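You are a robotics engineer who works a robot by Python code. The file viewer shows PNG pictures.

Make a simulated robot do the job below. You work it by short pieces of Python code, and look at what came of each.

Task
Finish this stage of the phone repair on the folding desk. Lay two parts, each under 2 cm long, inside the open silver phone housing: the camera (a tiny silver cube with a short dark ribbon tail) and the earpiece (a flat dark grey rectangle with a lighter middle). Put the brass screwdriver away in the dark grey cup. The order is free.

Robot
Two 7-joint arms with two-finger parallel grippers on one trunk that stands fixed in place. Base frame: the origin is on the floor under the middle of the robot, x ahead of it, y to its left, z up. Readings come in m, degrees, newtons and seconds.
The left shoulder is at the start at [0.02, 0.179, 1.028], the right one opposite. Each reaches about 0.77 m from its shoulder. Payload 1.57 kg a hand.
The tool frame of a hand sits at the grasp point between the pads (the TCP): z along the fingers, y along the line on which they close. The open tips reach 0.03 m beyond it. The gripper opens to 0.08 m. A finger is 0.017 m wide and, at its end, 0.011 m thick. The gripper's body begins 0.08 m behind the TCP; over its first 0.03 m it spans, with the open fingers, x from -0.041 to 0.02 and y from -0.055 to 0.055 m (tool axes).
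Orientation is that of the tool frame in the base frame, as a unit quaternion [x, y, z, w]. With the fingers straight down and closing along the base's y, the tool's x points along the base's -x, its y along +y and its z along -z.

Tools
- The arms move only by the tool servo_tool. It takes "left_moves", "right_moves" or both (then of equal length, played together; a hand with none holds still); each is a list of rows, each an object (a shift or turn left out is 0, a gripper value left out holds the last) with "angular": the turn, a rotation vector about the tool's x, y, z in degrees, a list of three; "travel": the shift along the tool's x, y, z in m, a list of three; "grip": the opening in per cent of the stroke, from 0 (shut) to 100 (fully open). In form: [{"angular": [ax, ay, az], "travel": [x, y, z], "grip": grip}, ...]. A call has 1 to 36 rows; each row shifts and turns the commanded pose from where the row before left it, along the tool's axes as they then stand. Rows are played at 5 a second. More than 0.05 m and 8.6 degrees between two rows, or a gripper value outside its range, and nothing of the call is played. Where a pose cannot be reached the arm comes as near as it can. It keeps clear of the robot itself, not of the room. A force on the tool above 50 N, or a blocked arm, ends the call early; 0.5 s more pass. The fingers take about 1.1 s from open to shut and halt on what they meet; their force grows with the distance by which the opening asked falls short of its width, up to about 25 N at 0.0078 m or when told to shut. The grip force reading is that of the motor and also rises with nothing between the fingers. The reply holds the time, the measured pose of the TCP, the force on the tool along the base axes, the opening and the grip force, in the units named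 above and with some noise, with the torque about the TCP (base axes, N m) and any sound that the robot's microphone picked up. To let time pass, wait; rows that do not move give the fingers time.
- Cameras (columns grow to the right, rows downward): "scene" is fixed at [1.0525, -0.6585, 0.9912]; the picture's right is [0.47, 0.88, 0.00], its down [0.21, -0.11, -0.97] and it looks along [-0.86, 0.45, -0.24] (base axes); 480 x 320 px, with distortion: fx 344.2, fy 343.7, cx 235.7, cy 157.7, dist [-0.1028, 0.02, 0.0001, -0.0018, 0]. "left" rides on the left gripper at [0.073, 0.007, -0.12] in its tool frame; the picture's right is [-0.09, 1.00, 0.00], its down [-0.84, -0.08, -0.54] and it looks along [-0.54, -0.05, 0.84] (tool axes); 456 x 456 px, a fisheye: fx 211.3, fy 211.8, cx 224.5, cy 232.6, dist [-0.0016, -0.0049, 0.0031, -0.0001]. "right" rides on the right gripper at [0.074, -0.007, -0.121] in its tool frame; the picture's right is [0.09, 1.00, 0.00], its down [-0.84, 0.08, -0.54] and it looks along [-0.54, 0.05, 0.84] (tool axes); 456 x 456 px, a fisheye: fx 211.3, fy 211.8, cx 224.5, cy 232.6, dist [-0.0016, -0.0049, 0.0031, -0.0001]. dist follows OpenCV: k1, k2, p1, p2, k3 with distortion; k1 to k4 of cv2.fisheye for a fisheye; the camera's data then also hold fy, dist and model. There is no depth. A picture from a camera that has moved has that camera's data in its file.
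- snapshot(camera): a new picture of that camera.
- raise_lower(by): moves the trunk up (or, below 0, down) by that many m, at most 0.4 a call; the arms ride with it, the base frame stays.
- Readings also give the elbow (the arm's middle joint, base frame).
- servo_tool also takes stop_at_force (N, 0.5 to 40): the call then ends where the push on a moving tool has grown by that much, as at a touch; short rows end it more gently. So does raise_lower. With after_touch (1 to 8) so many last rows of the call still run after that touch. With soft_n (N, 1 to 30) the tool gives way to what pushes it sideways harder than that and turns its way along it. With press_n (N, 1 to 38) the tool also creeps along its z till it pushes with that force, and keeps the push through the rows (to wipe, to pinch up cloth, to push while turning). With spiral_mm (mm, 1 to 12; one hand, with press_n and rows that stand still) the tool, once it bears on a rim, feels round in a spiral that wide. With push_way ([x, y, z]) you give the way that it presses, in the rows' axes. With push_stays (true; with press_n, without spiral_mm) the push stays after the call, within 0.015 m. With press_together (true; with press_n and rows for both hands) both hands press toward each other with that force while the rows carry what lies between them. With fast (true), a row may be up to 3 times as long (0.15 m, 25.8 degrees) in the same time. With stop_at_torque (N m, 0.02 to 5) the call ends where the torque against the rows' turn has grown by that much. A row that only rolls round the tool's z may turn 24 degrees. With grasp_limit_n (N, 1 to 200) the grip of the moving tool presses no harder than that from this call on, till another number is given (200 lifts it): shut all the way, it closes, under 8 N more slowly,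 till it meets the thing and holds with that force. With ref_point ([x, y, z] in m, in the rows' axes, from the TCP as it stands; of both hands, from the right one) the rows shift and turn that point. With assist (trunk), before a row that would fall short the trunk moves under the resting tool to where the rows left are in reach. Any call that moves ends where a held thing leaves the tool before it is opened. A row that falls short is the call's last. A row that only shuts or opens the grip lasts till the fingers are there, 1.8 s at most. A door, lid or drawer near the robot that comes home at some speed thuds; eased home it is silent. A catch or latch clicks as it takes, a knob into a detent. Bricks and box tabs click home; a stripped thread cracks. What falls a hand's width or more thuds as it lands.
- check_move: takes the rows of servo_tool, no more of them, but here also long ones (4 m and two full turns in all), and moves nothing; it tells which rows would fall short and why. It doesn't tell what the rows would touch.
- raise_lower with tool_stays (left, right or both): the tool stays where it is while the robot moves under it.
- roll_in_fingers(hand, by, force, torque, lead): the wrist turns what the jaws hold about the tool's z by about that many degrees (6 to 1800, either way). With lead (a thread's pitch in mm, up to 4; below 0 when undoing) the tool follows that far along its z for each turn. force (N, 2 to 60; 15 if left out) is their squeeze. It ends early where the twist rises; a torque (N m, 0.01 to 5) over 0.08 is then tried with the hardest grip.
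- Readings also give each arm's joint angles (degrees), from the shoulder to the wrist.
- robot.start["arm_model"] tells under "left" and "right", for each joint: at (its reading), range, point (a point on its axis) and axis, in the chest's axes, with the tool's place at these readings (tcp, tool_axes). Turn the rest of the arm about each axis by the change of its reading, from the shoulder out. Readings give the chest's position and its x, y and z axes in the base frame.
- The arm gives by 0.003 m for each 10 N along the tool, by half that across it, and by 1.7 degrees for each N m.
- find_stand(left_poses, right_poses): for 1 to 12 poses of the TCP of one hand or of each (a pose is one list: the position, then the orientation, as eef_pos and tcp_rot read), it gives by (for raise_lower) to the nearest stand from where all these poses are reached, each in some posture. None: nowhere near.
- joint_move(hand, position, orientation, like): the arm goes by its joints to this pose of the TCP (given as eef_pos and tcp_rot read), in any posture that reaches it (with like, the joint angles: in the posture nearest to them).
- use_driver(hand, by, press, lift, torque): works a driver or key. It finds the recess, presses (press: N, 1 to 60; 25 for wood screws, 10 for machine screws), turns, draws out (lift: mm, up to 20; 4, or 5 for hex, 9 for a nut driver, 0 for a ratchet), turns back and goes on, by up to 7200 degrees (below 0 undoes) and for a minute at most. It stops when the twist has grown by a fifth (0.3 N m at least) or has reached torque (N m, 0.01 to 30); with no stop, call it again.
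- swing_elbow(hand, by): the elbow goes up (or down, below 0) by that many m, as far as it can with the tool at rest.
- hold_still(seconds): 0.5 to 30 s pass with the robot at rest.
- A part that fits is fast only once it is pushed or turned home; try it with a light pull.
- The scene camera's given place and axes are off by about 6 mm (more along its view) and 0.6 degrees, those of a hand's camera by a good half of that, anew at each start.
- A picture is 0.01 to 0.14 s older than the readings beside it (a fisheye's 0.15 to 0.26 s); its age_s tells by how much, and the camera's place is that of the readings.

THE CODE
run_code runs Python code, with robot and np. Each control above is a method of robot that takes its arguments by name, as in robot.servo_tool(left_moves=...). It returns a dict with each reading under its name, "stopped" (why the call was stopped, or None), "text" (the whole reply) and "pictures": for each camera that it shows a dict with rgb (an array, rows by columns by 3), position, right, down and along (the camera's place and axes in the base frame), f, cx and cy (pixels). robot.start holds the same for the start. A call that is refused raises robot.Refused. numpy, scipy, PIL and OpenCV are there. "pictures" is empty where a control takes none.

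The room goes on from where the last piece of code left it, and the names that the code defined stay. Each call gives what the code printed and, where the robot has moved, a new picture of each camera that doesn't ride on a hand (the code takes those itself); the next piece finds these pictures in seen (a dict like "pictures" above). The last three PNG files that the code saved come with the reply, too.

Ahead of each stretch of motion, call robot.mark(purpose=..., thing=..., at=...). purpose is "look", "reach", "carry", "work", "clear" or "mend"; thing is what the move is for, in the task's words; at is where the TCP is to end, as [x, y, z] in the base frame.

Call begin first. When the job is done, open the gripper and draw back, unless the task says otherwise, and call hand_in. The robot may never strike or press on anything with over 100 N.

Request:
begin()

```text
The code runs in /workdir/runs/start0.
t: 0.0
left_eef_pos: [0.3383, -0.0258, 0.9783]
left_tcp_rot: [-0.002, 1.0, 0.0, 0.0]
left_contact_force: [0.2, 0.6, 0.2]
left_torque: [-0.01, -0.02, -0.02]
left_opening: 0.0798
left_grip_force: 0.1
left_joint angles: [96.1, 12.0, -64.9, 97.6, 100.3, -115.2, 89.3]
left_elbow: [0.3058, 0.2146, 1.0716]
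right_eef_pos: [0.3084, -0.4592, 0.9375]
right_tcp_rot: [0.0, 1.0, 0.0, 0.0]
right_contact_force: [0.7, -0.1, 0.4]
right_torque: [-0.02, -0.01, 0.04]
right_opening: 0.0801
right_grip_force: 0.0
right_joint angles: [3.3, 101.4, 8.9, 95.4, 102.7, -100.8, 7.1]
right_elbow: [0.043, -0.4636, 1.0902]
trunk travel left (down, up): [-0.081, 0.489]
chest position: [0.0002, 0.0001, 1.0272]
chest axes: [[1.0, 0.0, 0.0], [0.0, 1.0, 0.0], [0.0, 0.0, 1.0]]
at 0 s; pictures: scene
```

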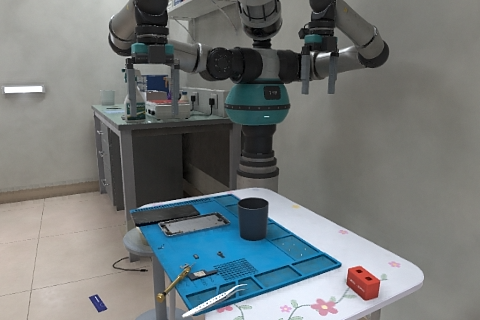

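```python
from PIL import Image
import cv2
print(robot.start.keys())
print(robot.start['arm_model'])
P={}
for c in ['scene','left','right']:
    r=robot.snapshot(camera=c)
    p=r['pictures'][c]; P[c]=p
    print({k:v for k,v in p.items() if k!='rgb'})
    im=Image.fromarray(p['rgb'])
    im.resize((im.width*(3 if c=='scene' else 2),im.height*(3 if c=='scene' else 2)),Image.LANCZOS).save(c+'.png')
```

```text
dict_keys(['stopped', 'text', 't', 'left_eef_pos', 'left_tcp_rot', 'left_contact_force', 'left_torque', 'left_opening', 'left_grip_force', 'left_joint angles', 'left_elbow', 'right_eef_pos', 'right_tcp_rot', 'right_contact_force', 'right_torque', 'right_opening', 'right_grip_force', 'right_joint angles', 'right_elbow', 'trunk travel left (down, up)', 'chest position', 'chest axes', 'pictures', 'arm_model'])
{'left': {'at': [96.06, 11.98, -64.86, 97.61, 100.28, -115.17, 89.32], 'range': [[-66.0, 170.0], [-23.0, 147.0], [-147.0, 147.0], [2.0, 144.0], [-164.0, 164.0], [-115.0, 115.0], [-172.0, 172.0]], 'point': [[0.02, 0.1132, 0.0], [0.02, 0.1792, 0.0], [0.105, 0.1974, 0.009], [0.3073, 0.2146, 0.0426], [0.3361, 0.1392, 0.0837], [0.3383, -0.0262, 0.1613], [0.3383, -0.0262, 0.1063]], 'axis': [[0.0, -1.0, 0.0], [-0.1056, 0.0, 0.9944], [-0.9727, -0.2076, -0.1033], [0.1833, -0.4156, -0.8909], [-0.0119, 0.9052, -0.4247], [-0.9999, -0.0129, 0.0006], [0.0006, -0.0006, 1.0]], 'slides': [False, False, False, False, False, False, False], 'tcp': [0.3382, -0.0261, -0.0487], 'tool_axes': [[-1.0, -0.0011, 0.0006], [-0.0011, 1.0, 0.0006], [-0.0006, 0.0006, -1.0]]}, 'right': {'at': [3.25, 101.43, 8.86, 95.38, 102.71, -100.83, 7.11], 'range': [[-66.0, 170.0], [-23.0, 147.0], [-147.0, 147.0], [2.0, 144.0], [-164.0, 164.0], [-115.0, 115.0], [-172.0, 172.0]], 'point': [[0.02, -0.1132, 0.0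], [0.02, -0.1792, 0.0], [0.019, -0.2648, 0.0173], [0.0444, -0.4638, 0.0635], [0.1305, -0.4808, 0.0857], [0.3087, -0.4585, 0.1199], [0.3086, -0.4585, 0.0649]], 'axis': [[0.0, -1.0, 0.0], [-0.9984, 0.0, -0.0567], [-0.0112, -0.9802, 0.1979], [-0.2087, 0.1958, 0.9582], [0.9747, 0.1222, 0.1873], [0.1244, -0.9922, 0.0002], [-0.0006, -0.0003, -1.0]], 'slides': [False, False, False, False, False, False, False], 'tcp': [0.3086, -0.4585, -0.0901], 'tool_axes': [[-1.0, -0.0006, 0.0006], [-0.0006, 1.0, -0.0003], [-0.0006, -0.0003, -1.0]]}}
{'position': array([ 1.0525, -0.6585,  0.9912]), 'right': array([0.4684, 0.8835, 0.    ]), 'down': array([ 0.211 , -0.1119, -0.9711]), 'along': array([-0.858 ,  0.4548, -0.2388]), 'f': 344.2, 'cx': 235.7, 'cy': 157.7, 'fy': 343.7, 'dist': array([-1.028e-01,  2.000e-02,  1.000e-04, -1.800e-03,  0.000e+00]), 'model': 'radial', 'age_s': 0.044}
{'position': array([ 0.2632, -0.0203,  1.1009]), 'right': array([ 0.0919,  0.9957, -0.    ]), 'down': array([ 0.8374, -0.0773,  0.541 ]), 'along': array([ 0.5388, -0.0498, -0.841 ]), 'f': 211.3, 'cx': 224.5, 'cy': 232.6, 'fy': 211.8, 'dist': array([-0.0016, -0.0049,  0.0031, -0.0001]), 'model': 'fisheye', 'age_s': 0.208}
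{'position': array([ 0.2352, -0.4665,  1.058 ]), 'right': array([-9.260e-02,  9.957e-01,  3.000e-04]), 'down': array([0.8373, 0.0777, 0.5412]), 'along': array([ 0.5389,  0.0504, -0.8409]), 'f': 211.3, 'cx': 224.5, 'cy': 232.6, 'fy': 211.8, 'dist': array([-0.0016, -0.0049,  0.0031, -0.0001]), 'model': 'fisheye', 'age_s': 0.244}
at 0 s; pictures: scene.png, left.png, right.png
```

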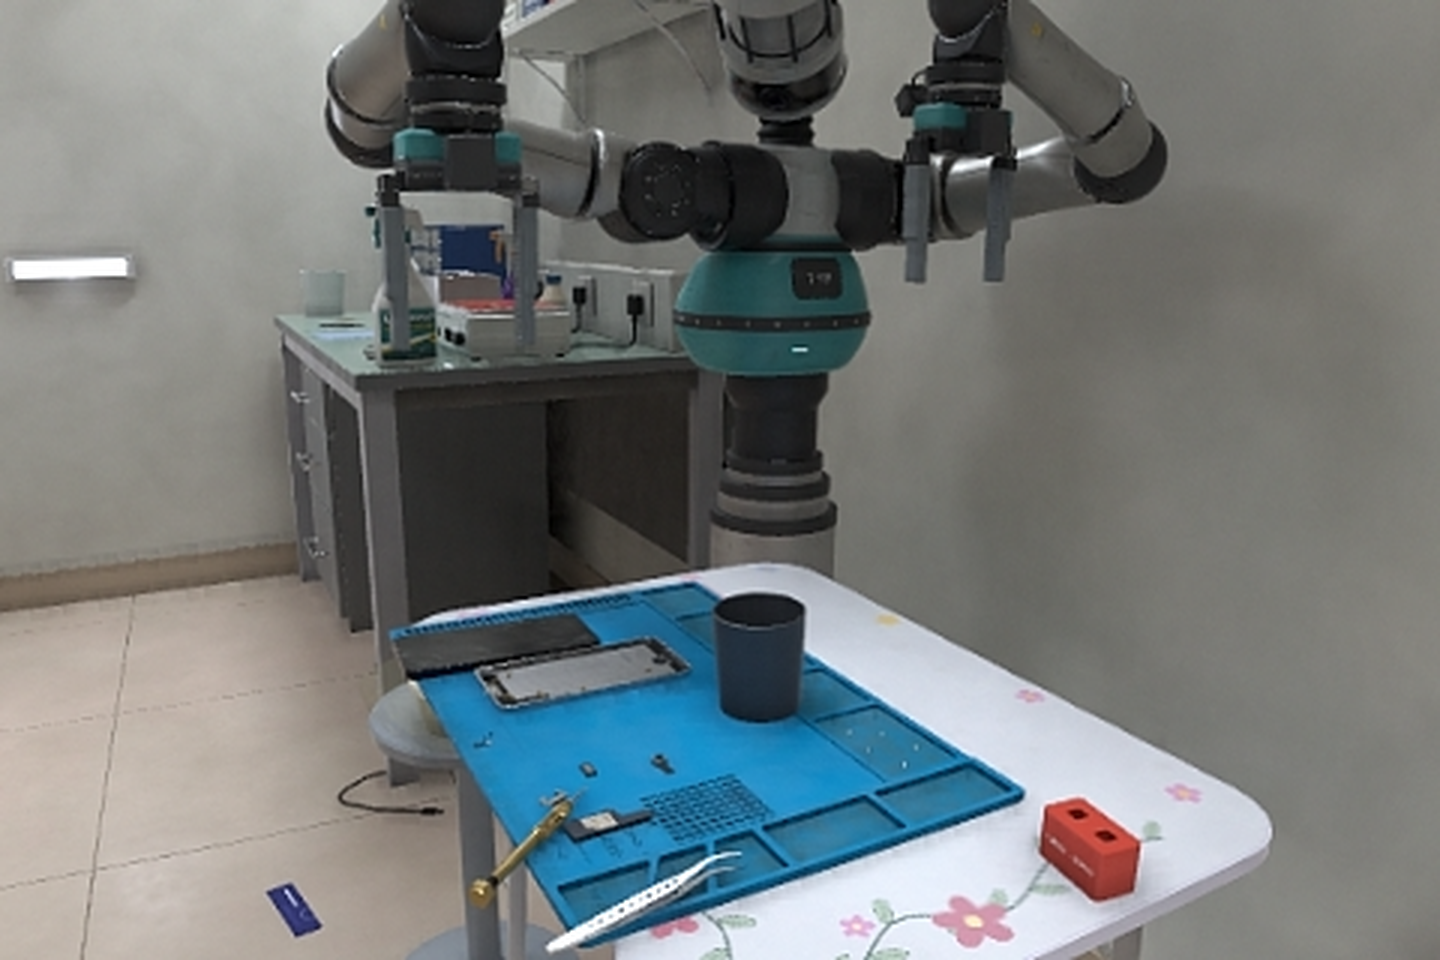

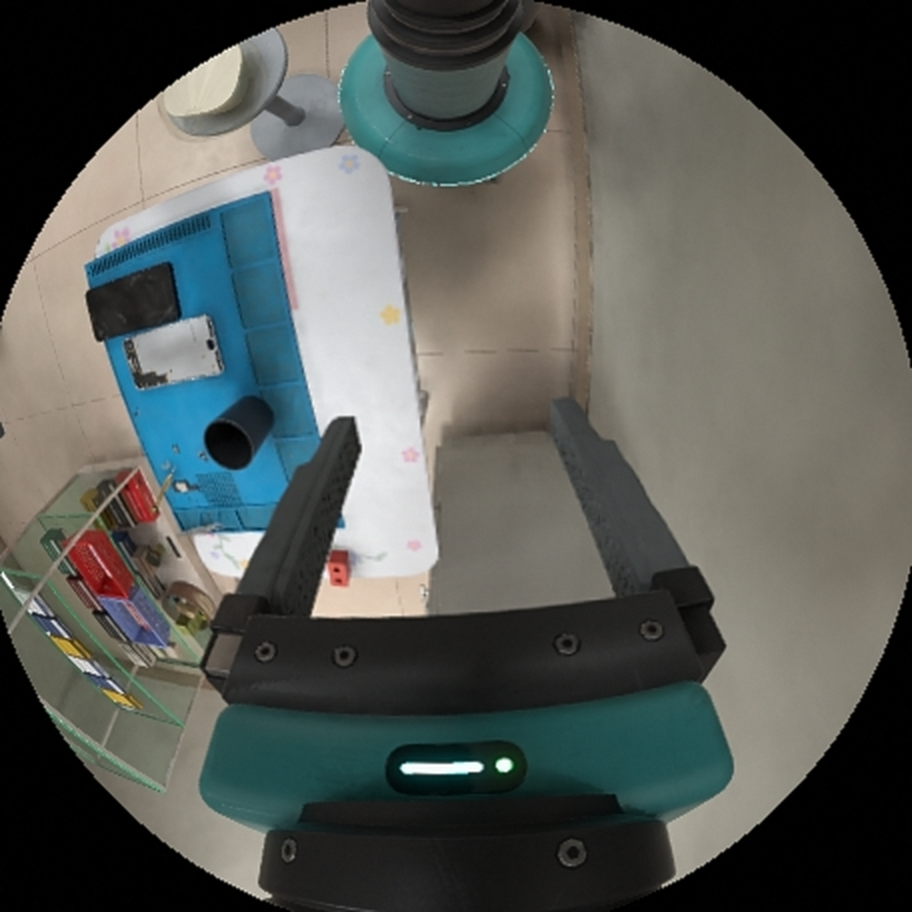

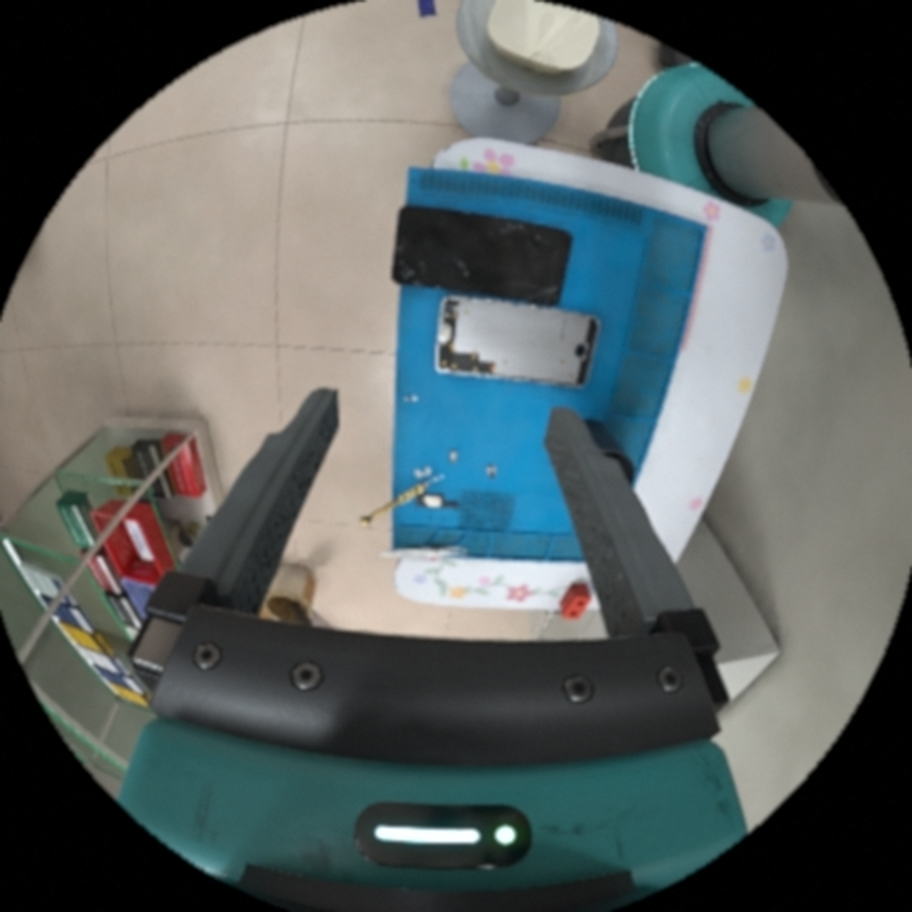

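```python
from scipy.spatial.transform import Rotation as Rot
def KD(p):
    K=np.array([[p['f'],0,p['cx']],[0,p['fy'],p['cy']],[0,0,1.]]); return K,np.array(p['dist'],float)
def Rc(p):
    R=np.stack([p['right'],p['down'],p['along']],1).astype(float)
    u,s,vt=np.linalg.svd(R); return u@vt
def ray(p,uv):
    K,D=KD(p); a=np.array(uv,float).reshape(-1,1,2)
    n=(cv2.fisheye.undistortPoints(a,K,D) if p['model']=='fisheye' else cv2.undistortPoints(a,K,D)).reshape(-1,2)
    d=np.c_[n,np.ones(len(n))]@Rc(p).T
    d/=np.linalg.norm(d,axis=1)[:,None]
    return d[0] if np.ndim(uv)==1 else d
def proj(p,X):
    K,D=KD(p); Y=(np.array(X,float).reshape(-1,3)-p['position'])@Rc(p)
    if p['model']=='fisheye':
        r=np.hypot(Y[:,0],Y[:,1])+1e-12; th=np.arctan2(r,Y[:,2]); td=th*(1+D[0]*th**2+D[1]*th**4+D[2]*th**6+D[3]*th**8)
        o=np.c_[K[0,0]*td*Y[:,0]/r+K[0,2],K[1,1]*td*Y[:,1]/r+K[1,2]]
    else:
        o=cv2.projectPoints(Y.reshape(-1,1,3),np.zeros(3),np.zeros(3),K,D)[0].reshape(-1,2)
    return o[0] if np.ndim(X)==1 else o
def onz(p,uv,z):
    d=ray(p,uv); return p['position']+d*((z-p['position'][2])/d[...,2])[...,None] if d.ndim>1 else p['position']+d*(z-p['position'][2])/d[2]
def tri(obs):
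    A=np.zeros((3,3));b=np.zeros(3);L=[]
    for p,uv in obs:
        d=ray(p,uv);M=np.eye(3)-np.outer(d,d);A+=M;b+=M@p['position'];L.append((M,p['position']))
    X=np.linalg.solve(A,b); return X,[round(float(np.linalg.norm(M@(X-o))),4) for M,o in L]
def crop(p,box,s,name,grid=10):
    rgb=p['rgb'] if isinstance(p,dict) else p
    x0,y0,x1,y1=box
    a=cv2.resize(np.ascontiguousarray(np.clip(rgb[y0:y1,x0:x1],0,255).astype(np.uint8)),None,fx=s,fy=s,interpolation=cv2.INTER_CUBIC)
    if grid:
        for x in range((x0//grid+1)*grid,x1,grid):
            X=int((x-x0+.5)*s); cv2.line(a,(X,0),(X,8),(255,255,0),1); cv2.putText(a,str(x),(X-12,20),0,.4,(255,255,0),1)
        for y in range((y0//grid+1)*grid,y1,grid):
            Y=int((y-y0+.5)*s); cv2.line(a,(0,Y),(8,Y),(255,255,0),1); cv2.putText(a,str(y),(10,Y+4),0,.4,(255,255,0),1)
    Image.fromarray(a).save(name)
def snapavg(c,n=6):
    ps=[robot.snapshot(camera=c)['pictures'][c] for i in range(n)]
    p=dict(ps[-1]); p['rgb']=np.mean([q['rgb'].astype(float) for q in ps],0).round().astype(np.uint8)
    for k in ['position','right','down','along']: p[k]=np.mean([q[k] for q in ps],0)
    return p
for c in P: P[c]=snapavg(c)
crop(P['scene'],(130,190,290,320),7,'a.png')
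crop(P['right'],(170,135,330,295),6,'b.png')
crop(P['left'],(35,135,175,275),7,'c.png')
```

```text
at 0 s; pictures: a.png, b.png, c.png
```

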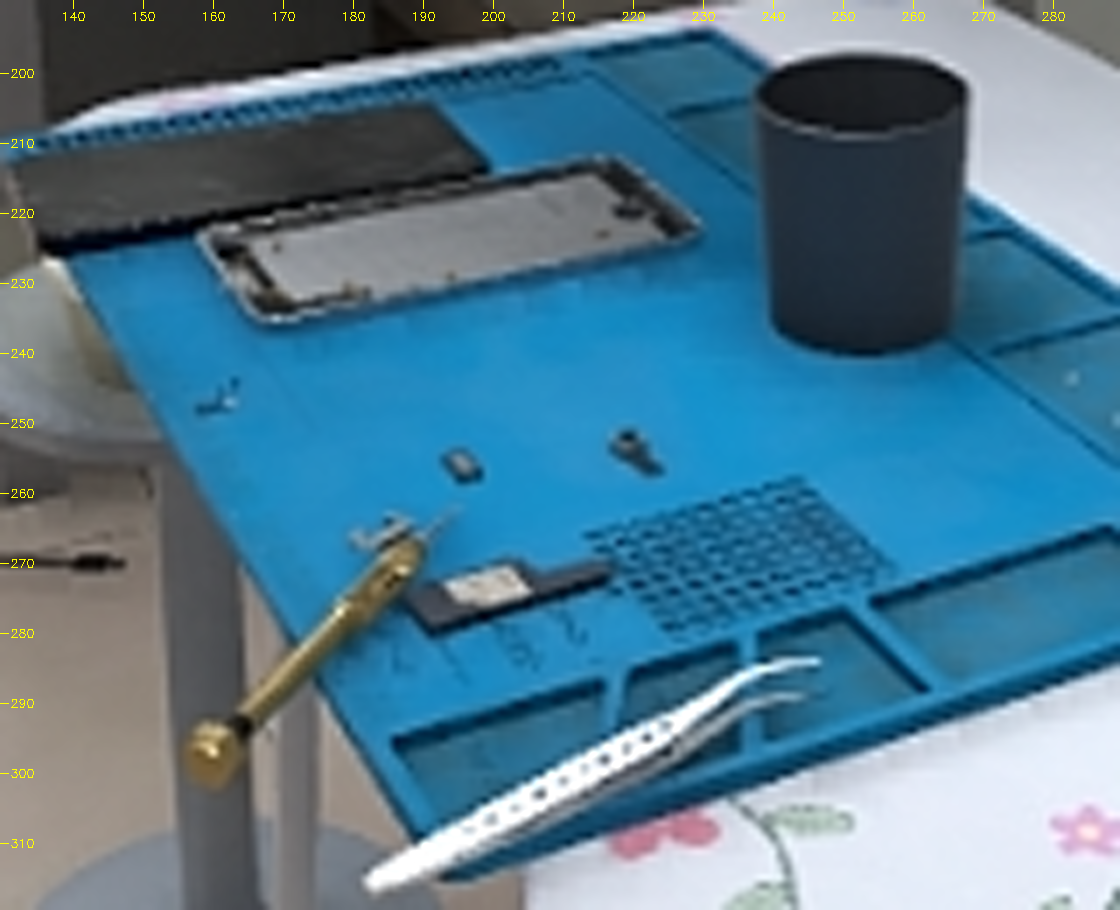

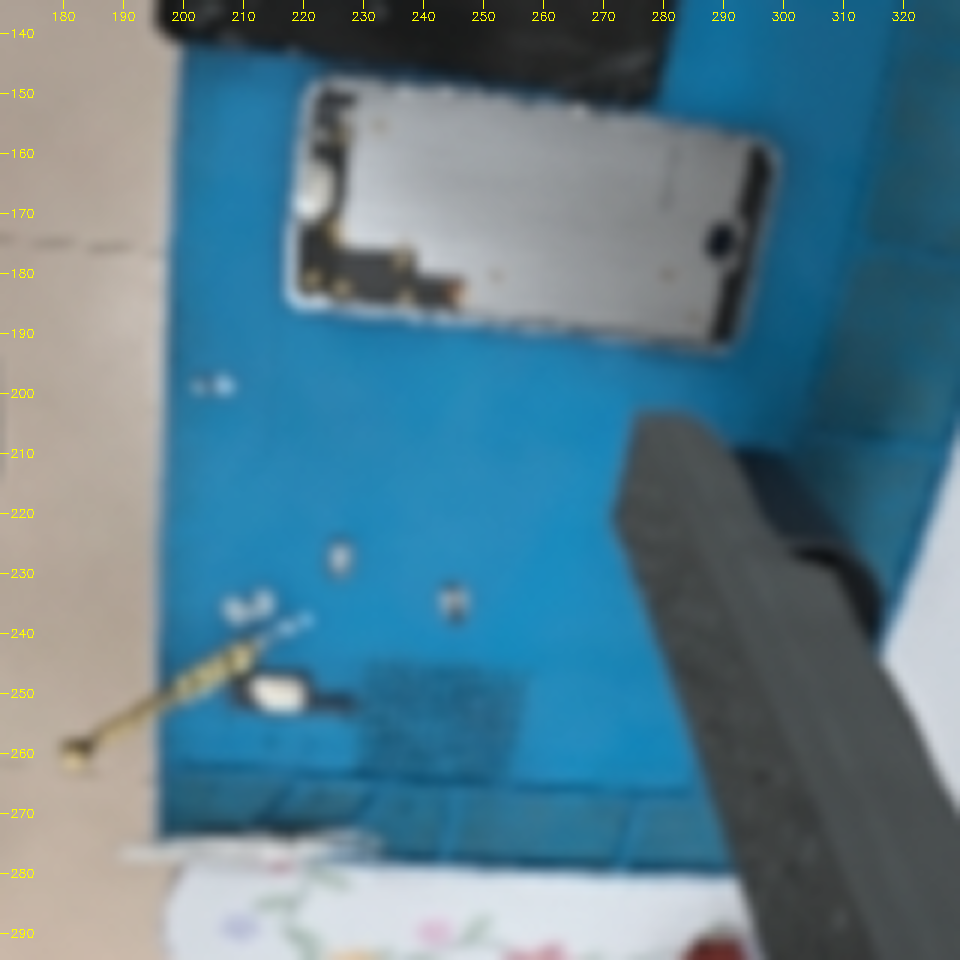

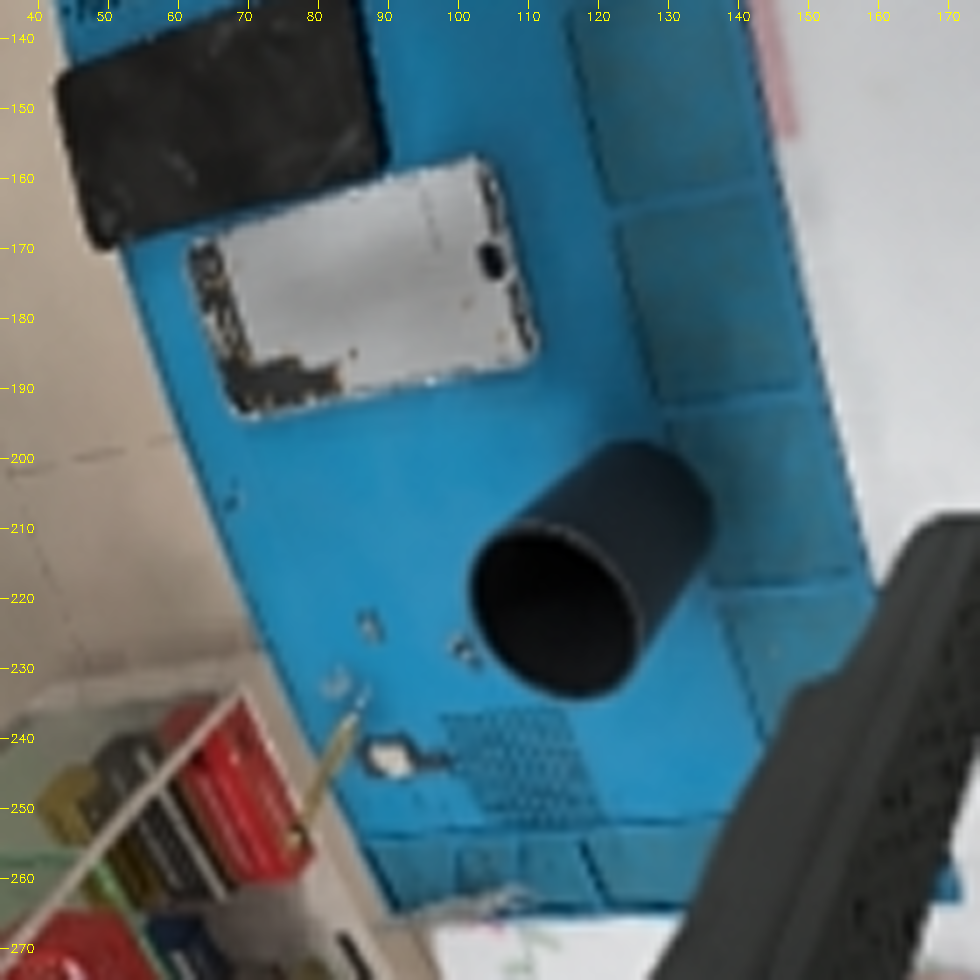

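```python
S,Rr,L=P['scene'],P['right'],P['left']
pts={'ear':((195.6,256),(226,227.5),(87.5,224)),
'cam':((219.3,253),(245.2,234.5),(100.7,227.2)),
'knob':((160,297.5),(182,260),(76.3,254.5)),
'tip':((195,262.5),(221.5,237.5),(87.5,232.5)),
'shield':((199,273),(215.8,250),(90.3,243)),
'hole':((219.3,219.8),(289.5,174.7),(104.7,171.8)),
'hA':((157.5,222.5),(221,147.3),(60.8,169)),
'hB':((167,235.5),(217,186),(68.5,195)),
'hC':((231,222),(292.5,193.5),(112,186.3)),
'hD':((217,211.5),(299.5,157.5),(104,156.3)),
'bit':((162.5,246.5),(206.8,198.7),(68.5,206.5)),
}
for k,(a,b,c) in pts.items():
    print(k,[ (x[0].round(4),x[1]) for x in [tri([(S,a),(Rr,b),(L,c)]),tri([(S,a),(Rr,b)]),tri([(Rr,b),(L,c)])]])
print('cup top',tri([(S,(252.5,203.2)),(L,(114,221.7))]))
for z in (0.74,0.75,0.76,0.77):
    print(z,onz(S,[(237.3,203.5),(267.8,203),(252.5,197.3),(252.5,209)],z).round(3),onz(L,[(102,217),(126,226),(110,209.3),(118,234)],z).round(3))
```

```text
ear [(array([ 0.4864, -0.4425,  0.6455]), [0.0039, 0.003, 0.0023]), (array([ 0.4845, -0.4427,  0.6453]), [0.0032, 0.0032]), (array([ 0.4864, -0.4398,  0.6468]), [0.0015, 0.0015])]
cam [(array([ 0.5001, -0.3967,  0.6474]), [0.005, 0.0035, 0.0032]), (array([ 0.4976, -0.397 ,  0.6472]), [0.0038, 0.0038]), (array([ 0.5004, -0.3936,  0.6489]), [0.0019, 0.0019])]
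knob [(array([ 0.5898, -0.5451,  0.6516]), [0.0022, 0.0029, 0.0018]), (array([ 0.5886, -0.5447,  0.6505]), [0.0023, 0.0023]), (array([ 0.5877, -0.5421,  0.6546]), [0.0016, 0.0016])]
tip [(array([ 0.5124, -0.4525,  0.6487]), [0.0053, 0.0049, 0.0023]), (array([ 0.5105, -0.4523,  0.6479]), [0.0049, 0.0049]), (array([ 0.5107, -0.448 ,  0.6531]), [0.0017, 0.0017])]
shield [(array([ 0.5502, -0.4613,  0.6491]), [0.0039, 0.0029, 0.0022]), (array([ 0.5484, -0.4614,  0.6487]), [0.0031, 0.0031]), (array([ 0.55  , -0.4586,  0.6505]), [0.0014, 0.0014])]
hole [(array([ 0.3477, -0.3246,  0.6444]), [0.0051, 0.0049, 0.0042]), (array([ 0.3442, -0.3242,  0.6434]), [0.0042, 0.0042]), (array([ 0.348 , -0.3214,  0.6477]), [0.0033, 0.0033])]
hA [(array([ 0.3076, -0.4685,  0.6483]), [0.0039, 0.0029, 0.0039]), (array([ 0.3047, -0.469 ,  0.6488]), [0.0025, 0.0025]), (array([ 0.3084, -0.4668,  0.647 ]), [0.0028, 0.0028])]
hB [(array([ 0.3865, -0.4696,  0.6502]), [0.0036, 0.002, 0.0026]), (array([ 0.3847, -0.4701,  0.6509]), [0.0025, 0.0025]), (array([ 0.3873, -0.4679,  0.6494]), [0.0013, 0.0013])]
hC [(array([ 0.3861, -0.3113,  0.6512]), [0.0059, 0.0051, 0.0048]), (array([ 0.3823, -0.3112,  0.6504]), [0.0046, 0.0046]), (array([ 0.3865, -0.3077,  0.6542]), [0.0035, 0.0035])]
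hD [(array([ 0.3078, -0.3123,  0.6489]), [0.005, 0.0053, 0.0052]), (array([ 0.3035, -0.3118,  0.6477]), [0.004, 0.004]), (array([ 0.3084, -0.3092,  0.6517]), [0.0043, 0.0043])]
bit [(array([ 0.4204, -0.4899,  0.6456]), [0.0035, 0.0036, 0.0033]), (array([ 0.4175, -0.4899,  0.6449]), [0.0028, 0.0028]), (array([ 0.4205, -0.4874,  0.6466]), [0.0028, 0.0028])]
cup top (array([ 0.45457502, -0.29672981,  0.71706603]), [0.0034, 0.0034])
0.74 [[ 0.488 -0.356  0.74 ]
 [ 0.515 -0.301  0.74 ]
 [ 0.472 -0.311  0.74 ]
 [ 0.527 -0.344  0.74 ]] [[ 0.43  -0.304  0.74 ]
 [ 0.458 -0.251  0.74 ]
 [ 0.414 -0.276  0.74 ]
 [ 0.476 -0.279  0.74 ]]
0.75 [[ 0.511 -0.368  0.75 ]
 [ 0.536 -0.315  0.75 ]
 [ 0.495 -0.325  0.75 ]
 [ 0.548 -0.356  0.75 ]] [[ 0.425 -0.297  0.75 ]
 [ 0.453 -0.244  0.75 ]
 [ 0.41  -0.269  0.75 ]
 [ 0.47  -0.272  0.75 ]]
0.76 [[ 0.533 -0.38   0.76 ]
 [ 0.557 -0.329  0.76 ]
 [ 0.518 -0.339  0.76 ]
 [ 0.569 -0.369  0.76 ]] [[ 0.42  -0.289  0.76 ]
 [ 0.447 -0.238  0.76 ]
 [ 0.406 -0.262  0.76 ]
 [ 0.464 -0.265  0.76 ]]
0.77 [[ 0.556 -0.392  0.77 ]
 [ 0.579 -0.344  0.77 ]
 [ 0.541 -0.353  0.77 ]
 [ 0.59  -0.381  0.77 ]] [[ 0.416 -0.281  0.77 ]
 [ 0.442 -0.232  0.77 ]
 [ 0.402 -0.255  0.77 ]
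 [ 0.459 -0.257  0.77 ]]
at 0 s; pictures: none, as the robot has not moved
```

```python
from scipy.spatial.transform import Slerp
R0=Rot.from_quat([0,1,0,0])
def ori(yaw,lean=0,side=0):
    # yaw: heading of -x tool ; lean>0: fingers point outward along heading
    return Rot.from_euler('z',yaw,degrees=True)*Rot.from_euler('y',-lean,degrees=True)*Rot.from_euler('x',side,degrees=True)*R0
print(ori(-50,40).as_matrix().round(2))
def pose(p,R): return list(map(float,p))+list(map(float,R.as_quat()))
tests={'ear':pose([.486,-.4425,.675],ori(0)),'cam':pose([.5,-.397,.675],ori(0)),'hous':pose([.345,-.39,.68],ori(0)),
'sd':pose([.538,-.483,.67],ori(-50,40)),'cup':pose([.455,-.315,.75],ori(-90,-45)),'cup2':pose([.455,-.315,.83],ori(-90,-45)),'cup3':pose([.455,-.315,.75],ori(-70,-45))}
for k,v in tests.items():
    print(k,robot.find_stand(right_poses=[v])['text'])
print(robot.find_stand(right_poses=list(tests.values())[:6])['text'])
crop(S,(172,243,232,285),16,'a.png',5)
crop(Rr,(195,215,255,260),16,'b.png',5)
crop(L,(70,212,120,260),16,'c.png',5)
```

```text
[[-0.49  0.77  0.41]
 [ 0.59  0.64 -0.49]
 [-0.64  0.   -0.77]]
ear by: None
cam by: None
hous by: 0.0
sd by: 0.0
cup by: None
cup2 by: 0.0
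cup3 by: None
by: None
at 0 s; pictures: scene, a.png, b.png, c.png
```

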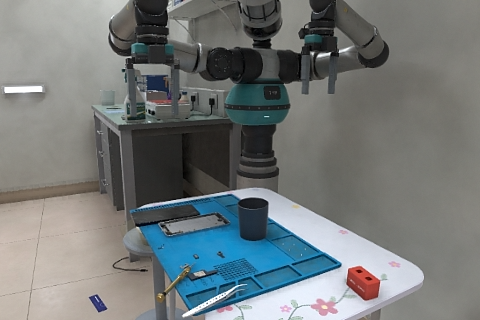

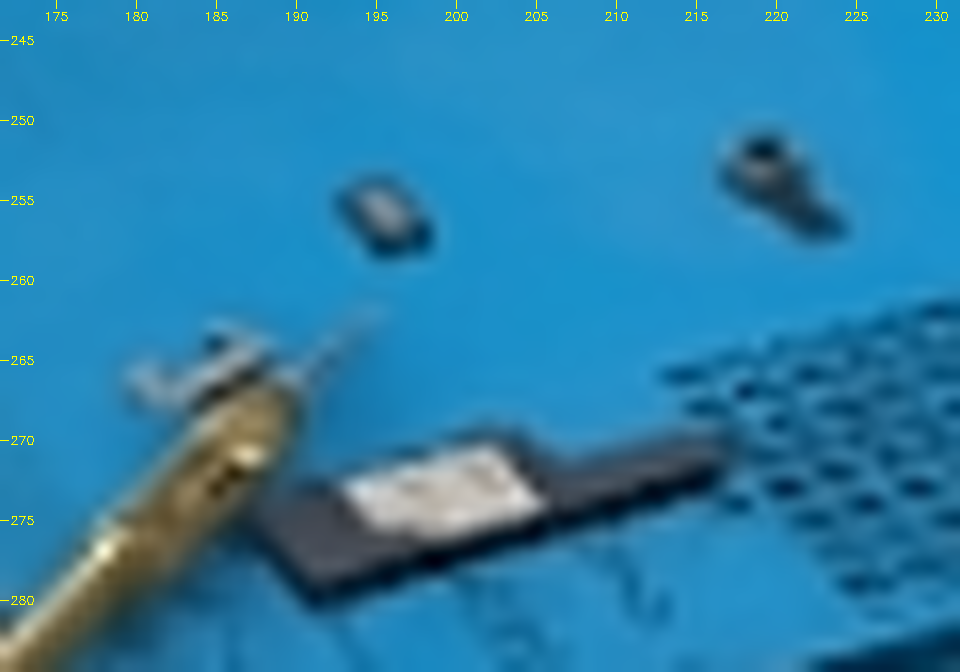

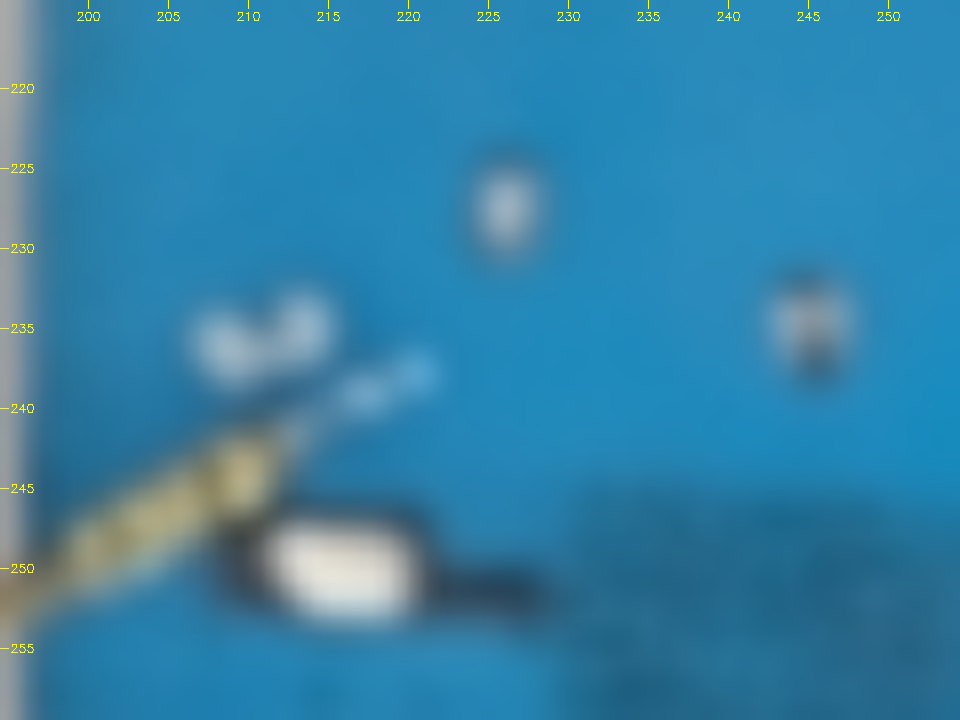

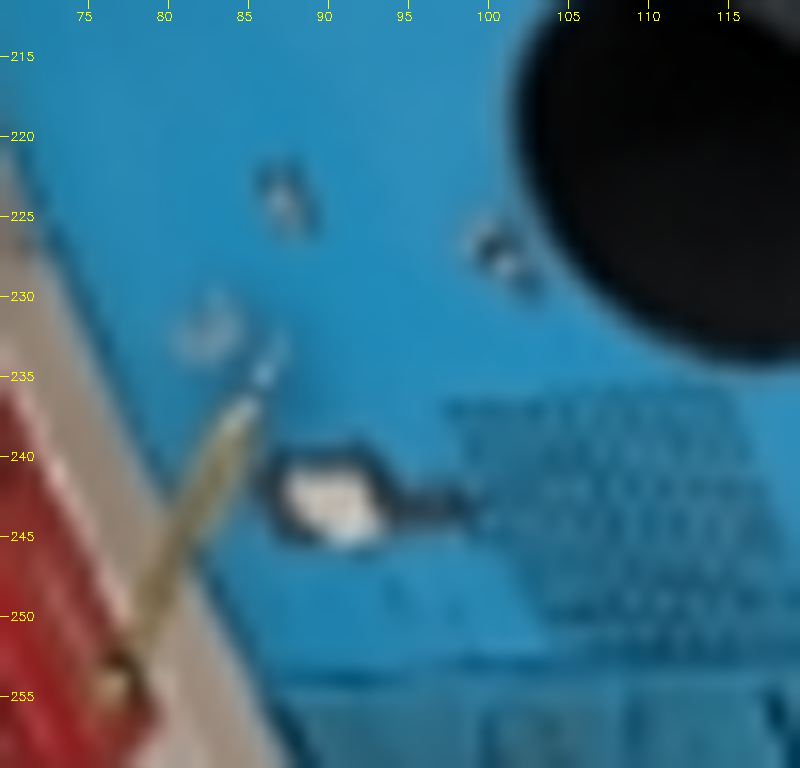

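```python
from scipy.optimize import least_squares
AM=robot.start['arm_model']['right']
q0=np.array(AM['at']);rng=np.array(AM['range']);PT=np.array(AM['point']);AX=np.array(AM['axis']);AX/=np.linalg.norm(AX,axis=1)[:,None]
def fk(q,cz=1.0272):
    R=np.eye(3);t=np.zeros(3);pts=[]
    for i in range(7):
        pts.append(R@PT[i]+t+[0,0,cz])
        Ri=Rot.from_rotvec(AX[i]*np.radians(q[i]-q0[i])).as_matrix()
        t=t+R@(PT[i]-Ri@PT[i]);R=R@Ri
    return R@np.array(AM['tcp'])+t+[0,0,cz],Rot.from_matrix(R@np.array(AM['tool_axes']).T),np.array(pts)
def ik(p,R,q,cz):
    def f(x):
        a,b,_=fk(x,cz); return np.r_[(a-p)*1000,(b*R.inv()).as_rotvec()*200,(x-q)*0.003]
    s=least_squares(f,np.clip(q,rng[:,0]+.1,rng[:,1]-.1),bounds=(rng[:,0],rng[:,1]))
    return s.x,np.linalg.norm(s.fun[:6])
for cz in (1.027,0.95):
  for nm,p,R in [('ear',[.486,-.4425,.675],ori(0)),('ear10',[.481,-.4425,.675],ori(0,10)),('ear20',[.476,-.4425,.675],ori(0,20)),('cam',[.5,-.397,.675],ori(0)),('hous',[.345,-.39,.68],ori(0)),('sd',[.538,-.483,.67],ori(-50,40)),('cup',[.455,-.315,.75],ori(-90,-45)),('cupb',[.455,-.315,.75],ori(-110,-45))]:
    q,e=ik(np.array(p),R,q0,cz); print(cz,nm,q.round(0),round(e,1),fk(q,cz)[2][3].round(3))
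for l in (0,5,10,15,20):
    print(l,robot.find_stand(right_poses=[pose([.486-.03*np.sin(np.radians(l)),-.4425,.675],ori(0,l))])['text'])
```

```text
1.027 ear [ 59.  39. -38.  32.  51. -85. -16.] 0.0 [ 0.236 -0.348  0.924]
1.027 ear10 [ 44.  48. -29.  57.  55. -81.  -8.] 0.0 [ 0.181 -0.385  0.895]
1.027 ear20 [ 31.  53. -23.  70.  57. -71.  -3.] 0.0 [ 0.137 -0.405  0.882]
1.027 cam [ 57.  36. -38.  40.  51. -88.  -8.] 0.0 [ 0.238 -0.338  0.913]
1.027 hous [ 14.  64. -19.  98.  65. -90.  15.] 0.0 [ 0.079 -0.437  0.902]
1.027 sd [ 38.  39. -27.  60.  14. -63.  57.] 0.0 [ 0.184 -0.354  0.859]
1.027 cup [  48.   43.  -19.   48.   87. -105.   81.] 0.0 [ 0.202 -0.369  0.899]
1.027 cupb [ 31.  51. -14.  71.  95. -86. 105.] 0.0 [ 0.14  -0.402  0.88 ]
0.95 ear [ 62.  44. -36.  45.  52. -98. -11.] 0.0 [ 0.227 -0.369  0.867]
0.95 ear10 [ 49.  52. -28.  64.  57. -92.  -4.] 0.0 [ 0.181 -0.399  0.843]
0.95 ear20 [ 36.  58. -21.  78.  60. -82.   0.] 0.0 [ 0.138 -0.42   0.832]
0.95 cam [-66. 147.   9.  60. 154. -52. -11.] 12.8 [ 0.257 -0.334  1.025]
0.95 hous [-41. 111.  16. 103. 101. -61.  21.] 0.0 [ 0.113 -0.449  1.016]
0.95 sd [-66. 147.   3.  73.  81. -25. 105.] 7.3 [ 0.256 -0.336  1.024]
0.95 cup [-66. 124.  35.  64. 164. -75.  71.] 13.0 [ 0.192 -0.41   1.001]
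0.95 cupb [-59. 117.  30.  76. 164. -58.  85.] 0.0 [ 0.157 -0.432  1.005]
0 by: None
5 by: None
10 by: 0.0
15 by: 0.0
20 by: 0.0
at 0 s; pictures: scene
```

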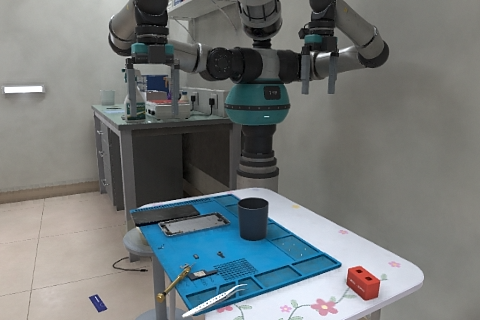

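```python
ST=dict(robot.start)
def cur(): return np.array(ST['right_eef_pos'],float),Rot.from_quat(ST['right_tcp_rot'])
def mkrows(poses,start=None,grips=None):
    p,R=start or cur(); rows=[]
    for i,(p1,R1) in enumerate(poses):
        r={'travel':[float(v) for v in R.inv().apply(np.array(p1)-p)],'angular':[float(v) for v in (R.inv()*R1).as_rotvec(degrees=True)]}
        if grips is not None and grips[i] is not None: r['grip']=float(grips[i])
        rows.append(r);p,R=np.array(p1),R1
    return rows
def path(wps,start=None,step=.025,ang=6.,smooth=0.12,nmin=2):
    # polyline through waypoints, corners rounded, eased in and out
    p,R=start or cur(); Ps=np.array([p]+[w[0] for w in wps],float); Rs=Rot.concatenate([R]+[w[1] for w in wps])
    c=[max(np.linalg.norm(Ps[i+1]-Ps[i])/step,np.degrees((Rs[i].inv()*Rs[i+1]).magnitude())/ang,1e-6) for i in range(len(wps))]
    T=np.r_[0,np.cumsum(c)]/sum(c); n=max(nmin,int(np.ceil(sum(c)*1.25)))
    u=np.arange(1,n+1)/n; u=u-0.3*np.sin(2*np.pi*u)/(2*np.pi); sl=Slerp(T,Rs); out=[]
    for s in np.clip(u,0,T[-1]):
        w=max(0,min(smooth,s,1-s)) if len(wps)>1 else 0
        ss=np.clip(np.linspace(s-w,s+w,9),0,T[-1])
        out.append((np.array([np.interp(ss,T,Ps[:,k]).mean() for k in range(3)]),sl(ss).mean()))
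    return out
def show(r):
    p,R=cur(); print('t',r.get('t'),'stop',r['stopped'],'pos',p,'tip',(p+R.apply([0,0,.03])).round(4),'zax',R.apply([0,0,1]).round(3),'yax',R.apply([0,1,0]).round(3),'F',r['right_contact_force'],'T',r['right_torque'],'open',r['right_opening'],'gf',r['right_grip_force'],'q',r['right_joint angles'],'chest',r.get('chest position'))
    ex=[l for l in r['text'].split('\n') if not l.startswith(('left_','right_','t:','chest','trunk'))]
    if ex: print(ex)
def play(rows,**kw):
    r=robot.servo_tool(right_moves=rows,**kw); ST.update(r); show(r); return r
for l in (0,5,10):
    R=ori(0,l); tip=np.array([.486,-.4425,.645]); p=tip-R.apply([0,0,.03])
    rows=mkrows(path([(p+[0,0,.05],R),(p,R)]))
    print(l,len(rows),robot.check_move(right_moves=rows)['text'])
```

```text
0 17 right hand would fall short: row 12, 13, 14, 15, 16, 17 (row 12: joint 1 at its end (1 is at the shoulder); short by 0.006 m and 0.0 degrees; another posture of the arm reaches the last pose; with assist the robot looks for a place from which the rows are in reach)
5 17 right hand would fall short: row 13, 14, 15, 16, 17 (row 13: joint 1 at its end (1 is at the shoulder); short by 0.006 m and 0.0 degrees; another posture of the arm reaches the last pose; with assist the robot looks for a place from which the rows are in reach)
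10 17 right hand would fall short: row 14, 15, 16, 17 (row 14: joint 1, 5 at its end (1 is at the shoulder); short by 0.005 m and 0.0 degrees; another posture of the arm reaches the last pose; with assist the robot looks for a place from which the rows are in reach)
at 0 s; pictures: scene
```

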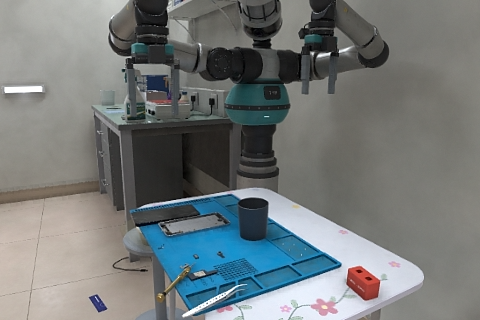

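```python
pg=np.array([.484,-.442,.725])
qg,e=ik(pg,ori(0),np.array([59,45,-30,40,55,-88,-16.]),1.0272);print(qg.round(1),e)
for s in np.linspace(0,1,11):
    a,b,pt=fk(q0+(qg-q0)*s);print(a.round(3),b.apply([0,0,1]).round(2),pt[3].round(3))
```

```text
[ 59.2  42.8 -34.7  43.5  51.  -94.4 -11.8] 4.6896962631886034e-05
[ 0.309 -0.458  0.937] [-0. -0. -1.] [ 0.044 -0.464  1.091]
[ 0.316 -0.487  0.917] [ 0.05  0.03 -1.  ] [ 0.043 -0.469  1.062]
[ 0.324 -0.509  0.891] [ 0.09  0.06 -0.99] [ 0.048 -0.47   1.033]
[ 0.334 -0.524  0.861] [ 0.11  0.08 -0.99] [ 0.058 -0.469  1.006]
[ 0.348 -0.53   0.83 ] [ 0.12  0.1  -0.99] [ 0.073 -0.463  0.981]
[ 0.364 -0.528  0.799] [ 0.11  0.12 -0.99] [ 0.093 -0.454  0.96 ]
[ 0.384 -0.519  0.772] [ 0.1   0.12 -0.99] [ 0.117 -0.442  0.943]
[ 0.407 -0.504  0.749] [ 0.07  0.12 -0.99] [ 0.143 -0.427  0.932]
[ 0.432 -0.485  0.733] [ 0.05  0.1  -0.99] [ 0.17  -0.409  0.926]
[ 0.458 -0.464  0.725] [ 0.02  0.06 -1.  ] [ 0.198 -0.388  0.926]
[ 0.484 -0.442  0.725] [-0.  0. -1.] [ 0.225 -0.365  0.932]
at 0 s; pictures: none, as the robot has not moved
```

```python
robot.mark(purpose='reach',thing='earpiece',at=[.486,-.442,.676])
V=[(cur(),Rr)]
r=robot.joint_move(hand='right',position=pg.tolist(),orientation=[0,1,0,0],like=qg.tolist());ST.update(r);show(r)
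R1=snapavg('right');V.append((cur(),R1));S1=snapavg('scene')
crop(R1,(0,0,456,456),2,'a.png',50)
crop(R1,(150,130,320,270),6,'b.png')
print(proj(R1,[[.486,-.4425,.646],[.5,-.397,.648]]))
```

```text
t 2.5 stop None pos [ 0.485  -0.4423  0.7251] tip [ 0.4849 -0.4424  0.6951] zax [-0.002 -0.002 -1.   ] yax [-0.     1.    -0.002] F [1.6, -0.4, -0.2] T [0.0, 0.02, 0.03] open 0.0801 gf 0.1 q [59.3, 42.4, -34.2, 43.1, 50.3, -94.6, -12.0] chest [0.0003, 0.0002, 1.027]
[[224.35906508 187.06248305]
 [266.57094745 204.61853603]]
at 2 s; pictures: scene, a.png, b.png
```

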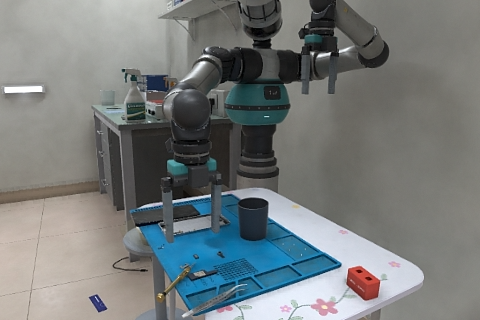

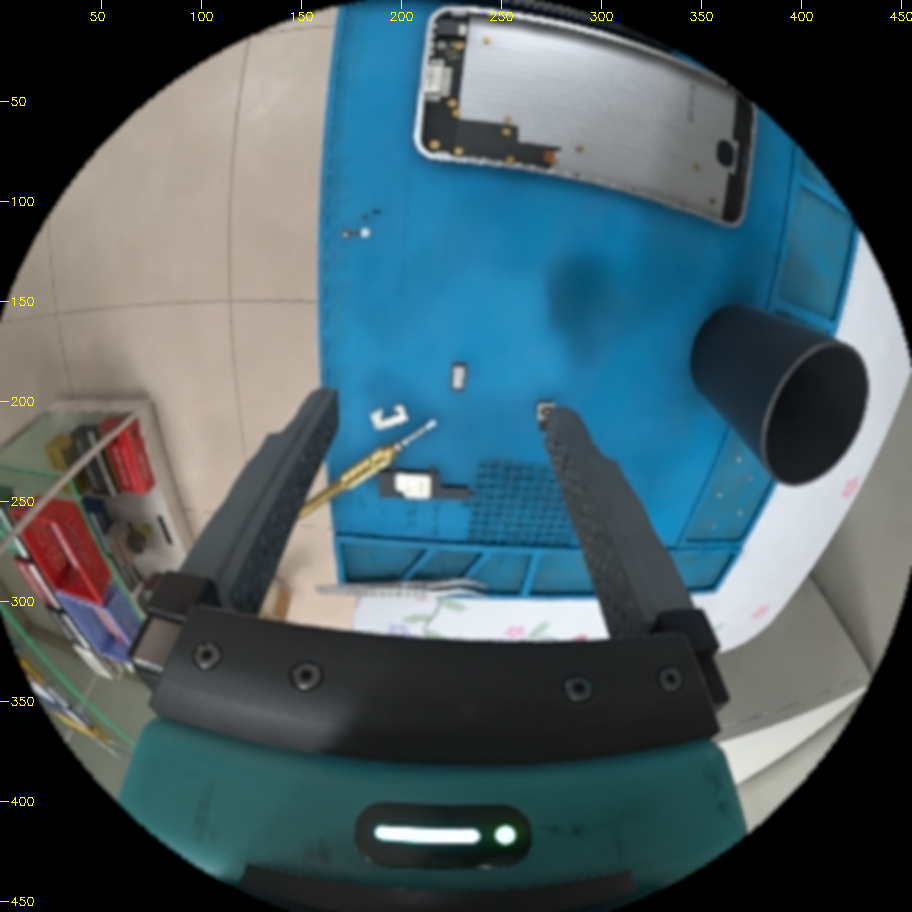

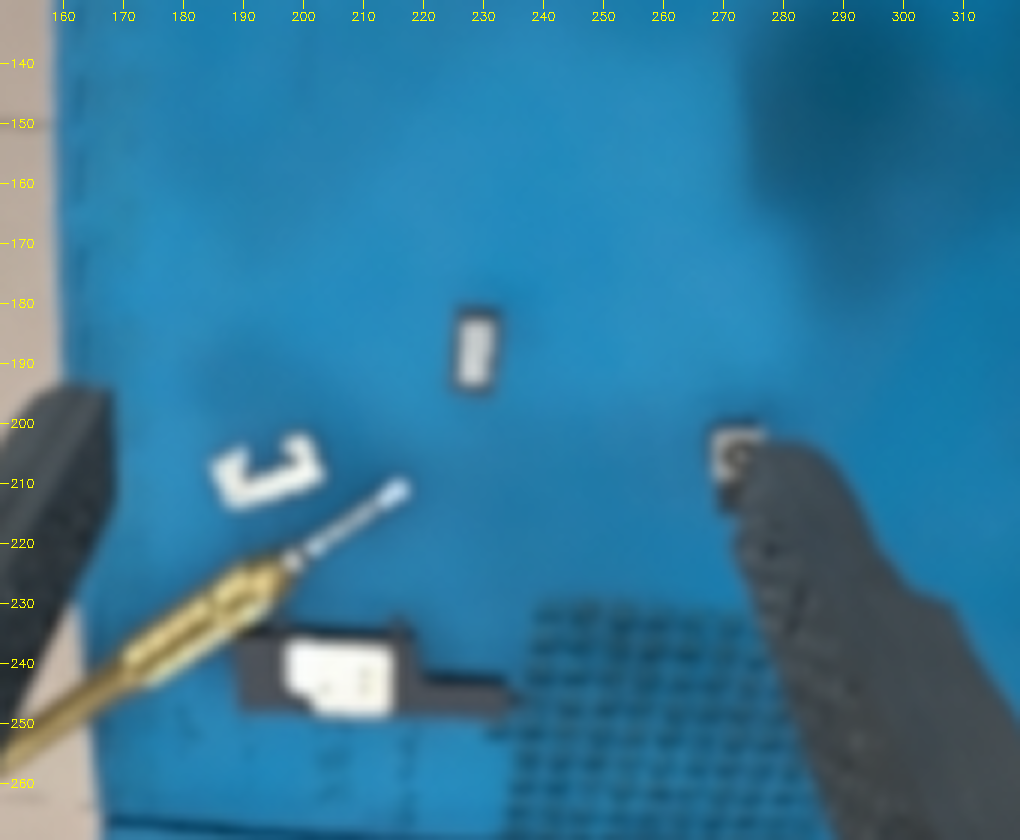

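```python
p,R=cur()
for x in (.0085,-.0085):
    for y in (-.04,.04): print(x,y,proj(R1,p+R.apply([x,y,.03])).round(1),proj(S1,p+R.apply([x,y,.03])).round(1))
crop(R1,(140,170,300,240),7,'a.png')
crop(S1,(150,190,280,270),9,'b.png')
crop(R1,(200,0,440,250),4,'c.png')
```

```text
0.0085 -0.04 [174.4 193.9] [175.2 235. ]
0.0085 0.04 [275.4 202.4] [213.8 226.7]
-0.0085 -0.04 [174.8 213.1] [178.1 238.7]
-0.0085 0.04 [271.3 220.9] [217.4 230. ]
at 2 s; pictures: a.png, b.png, c.png
```

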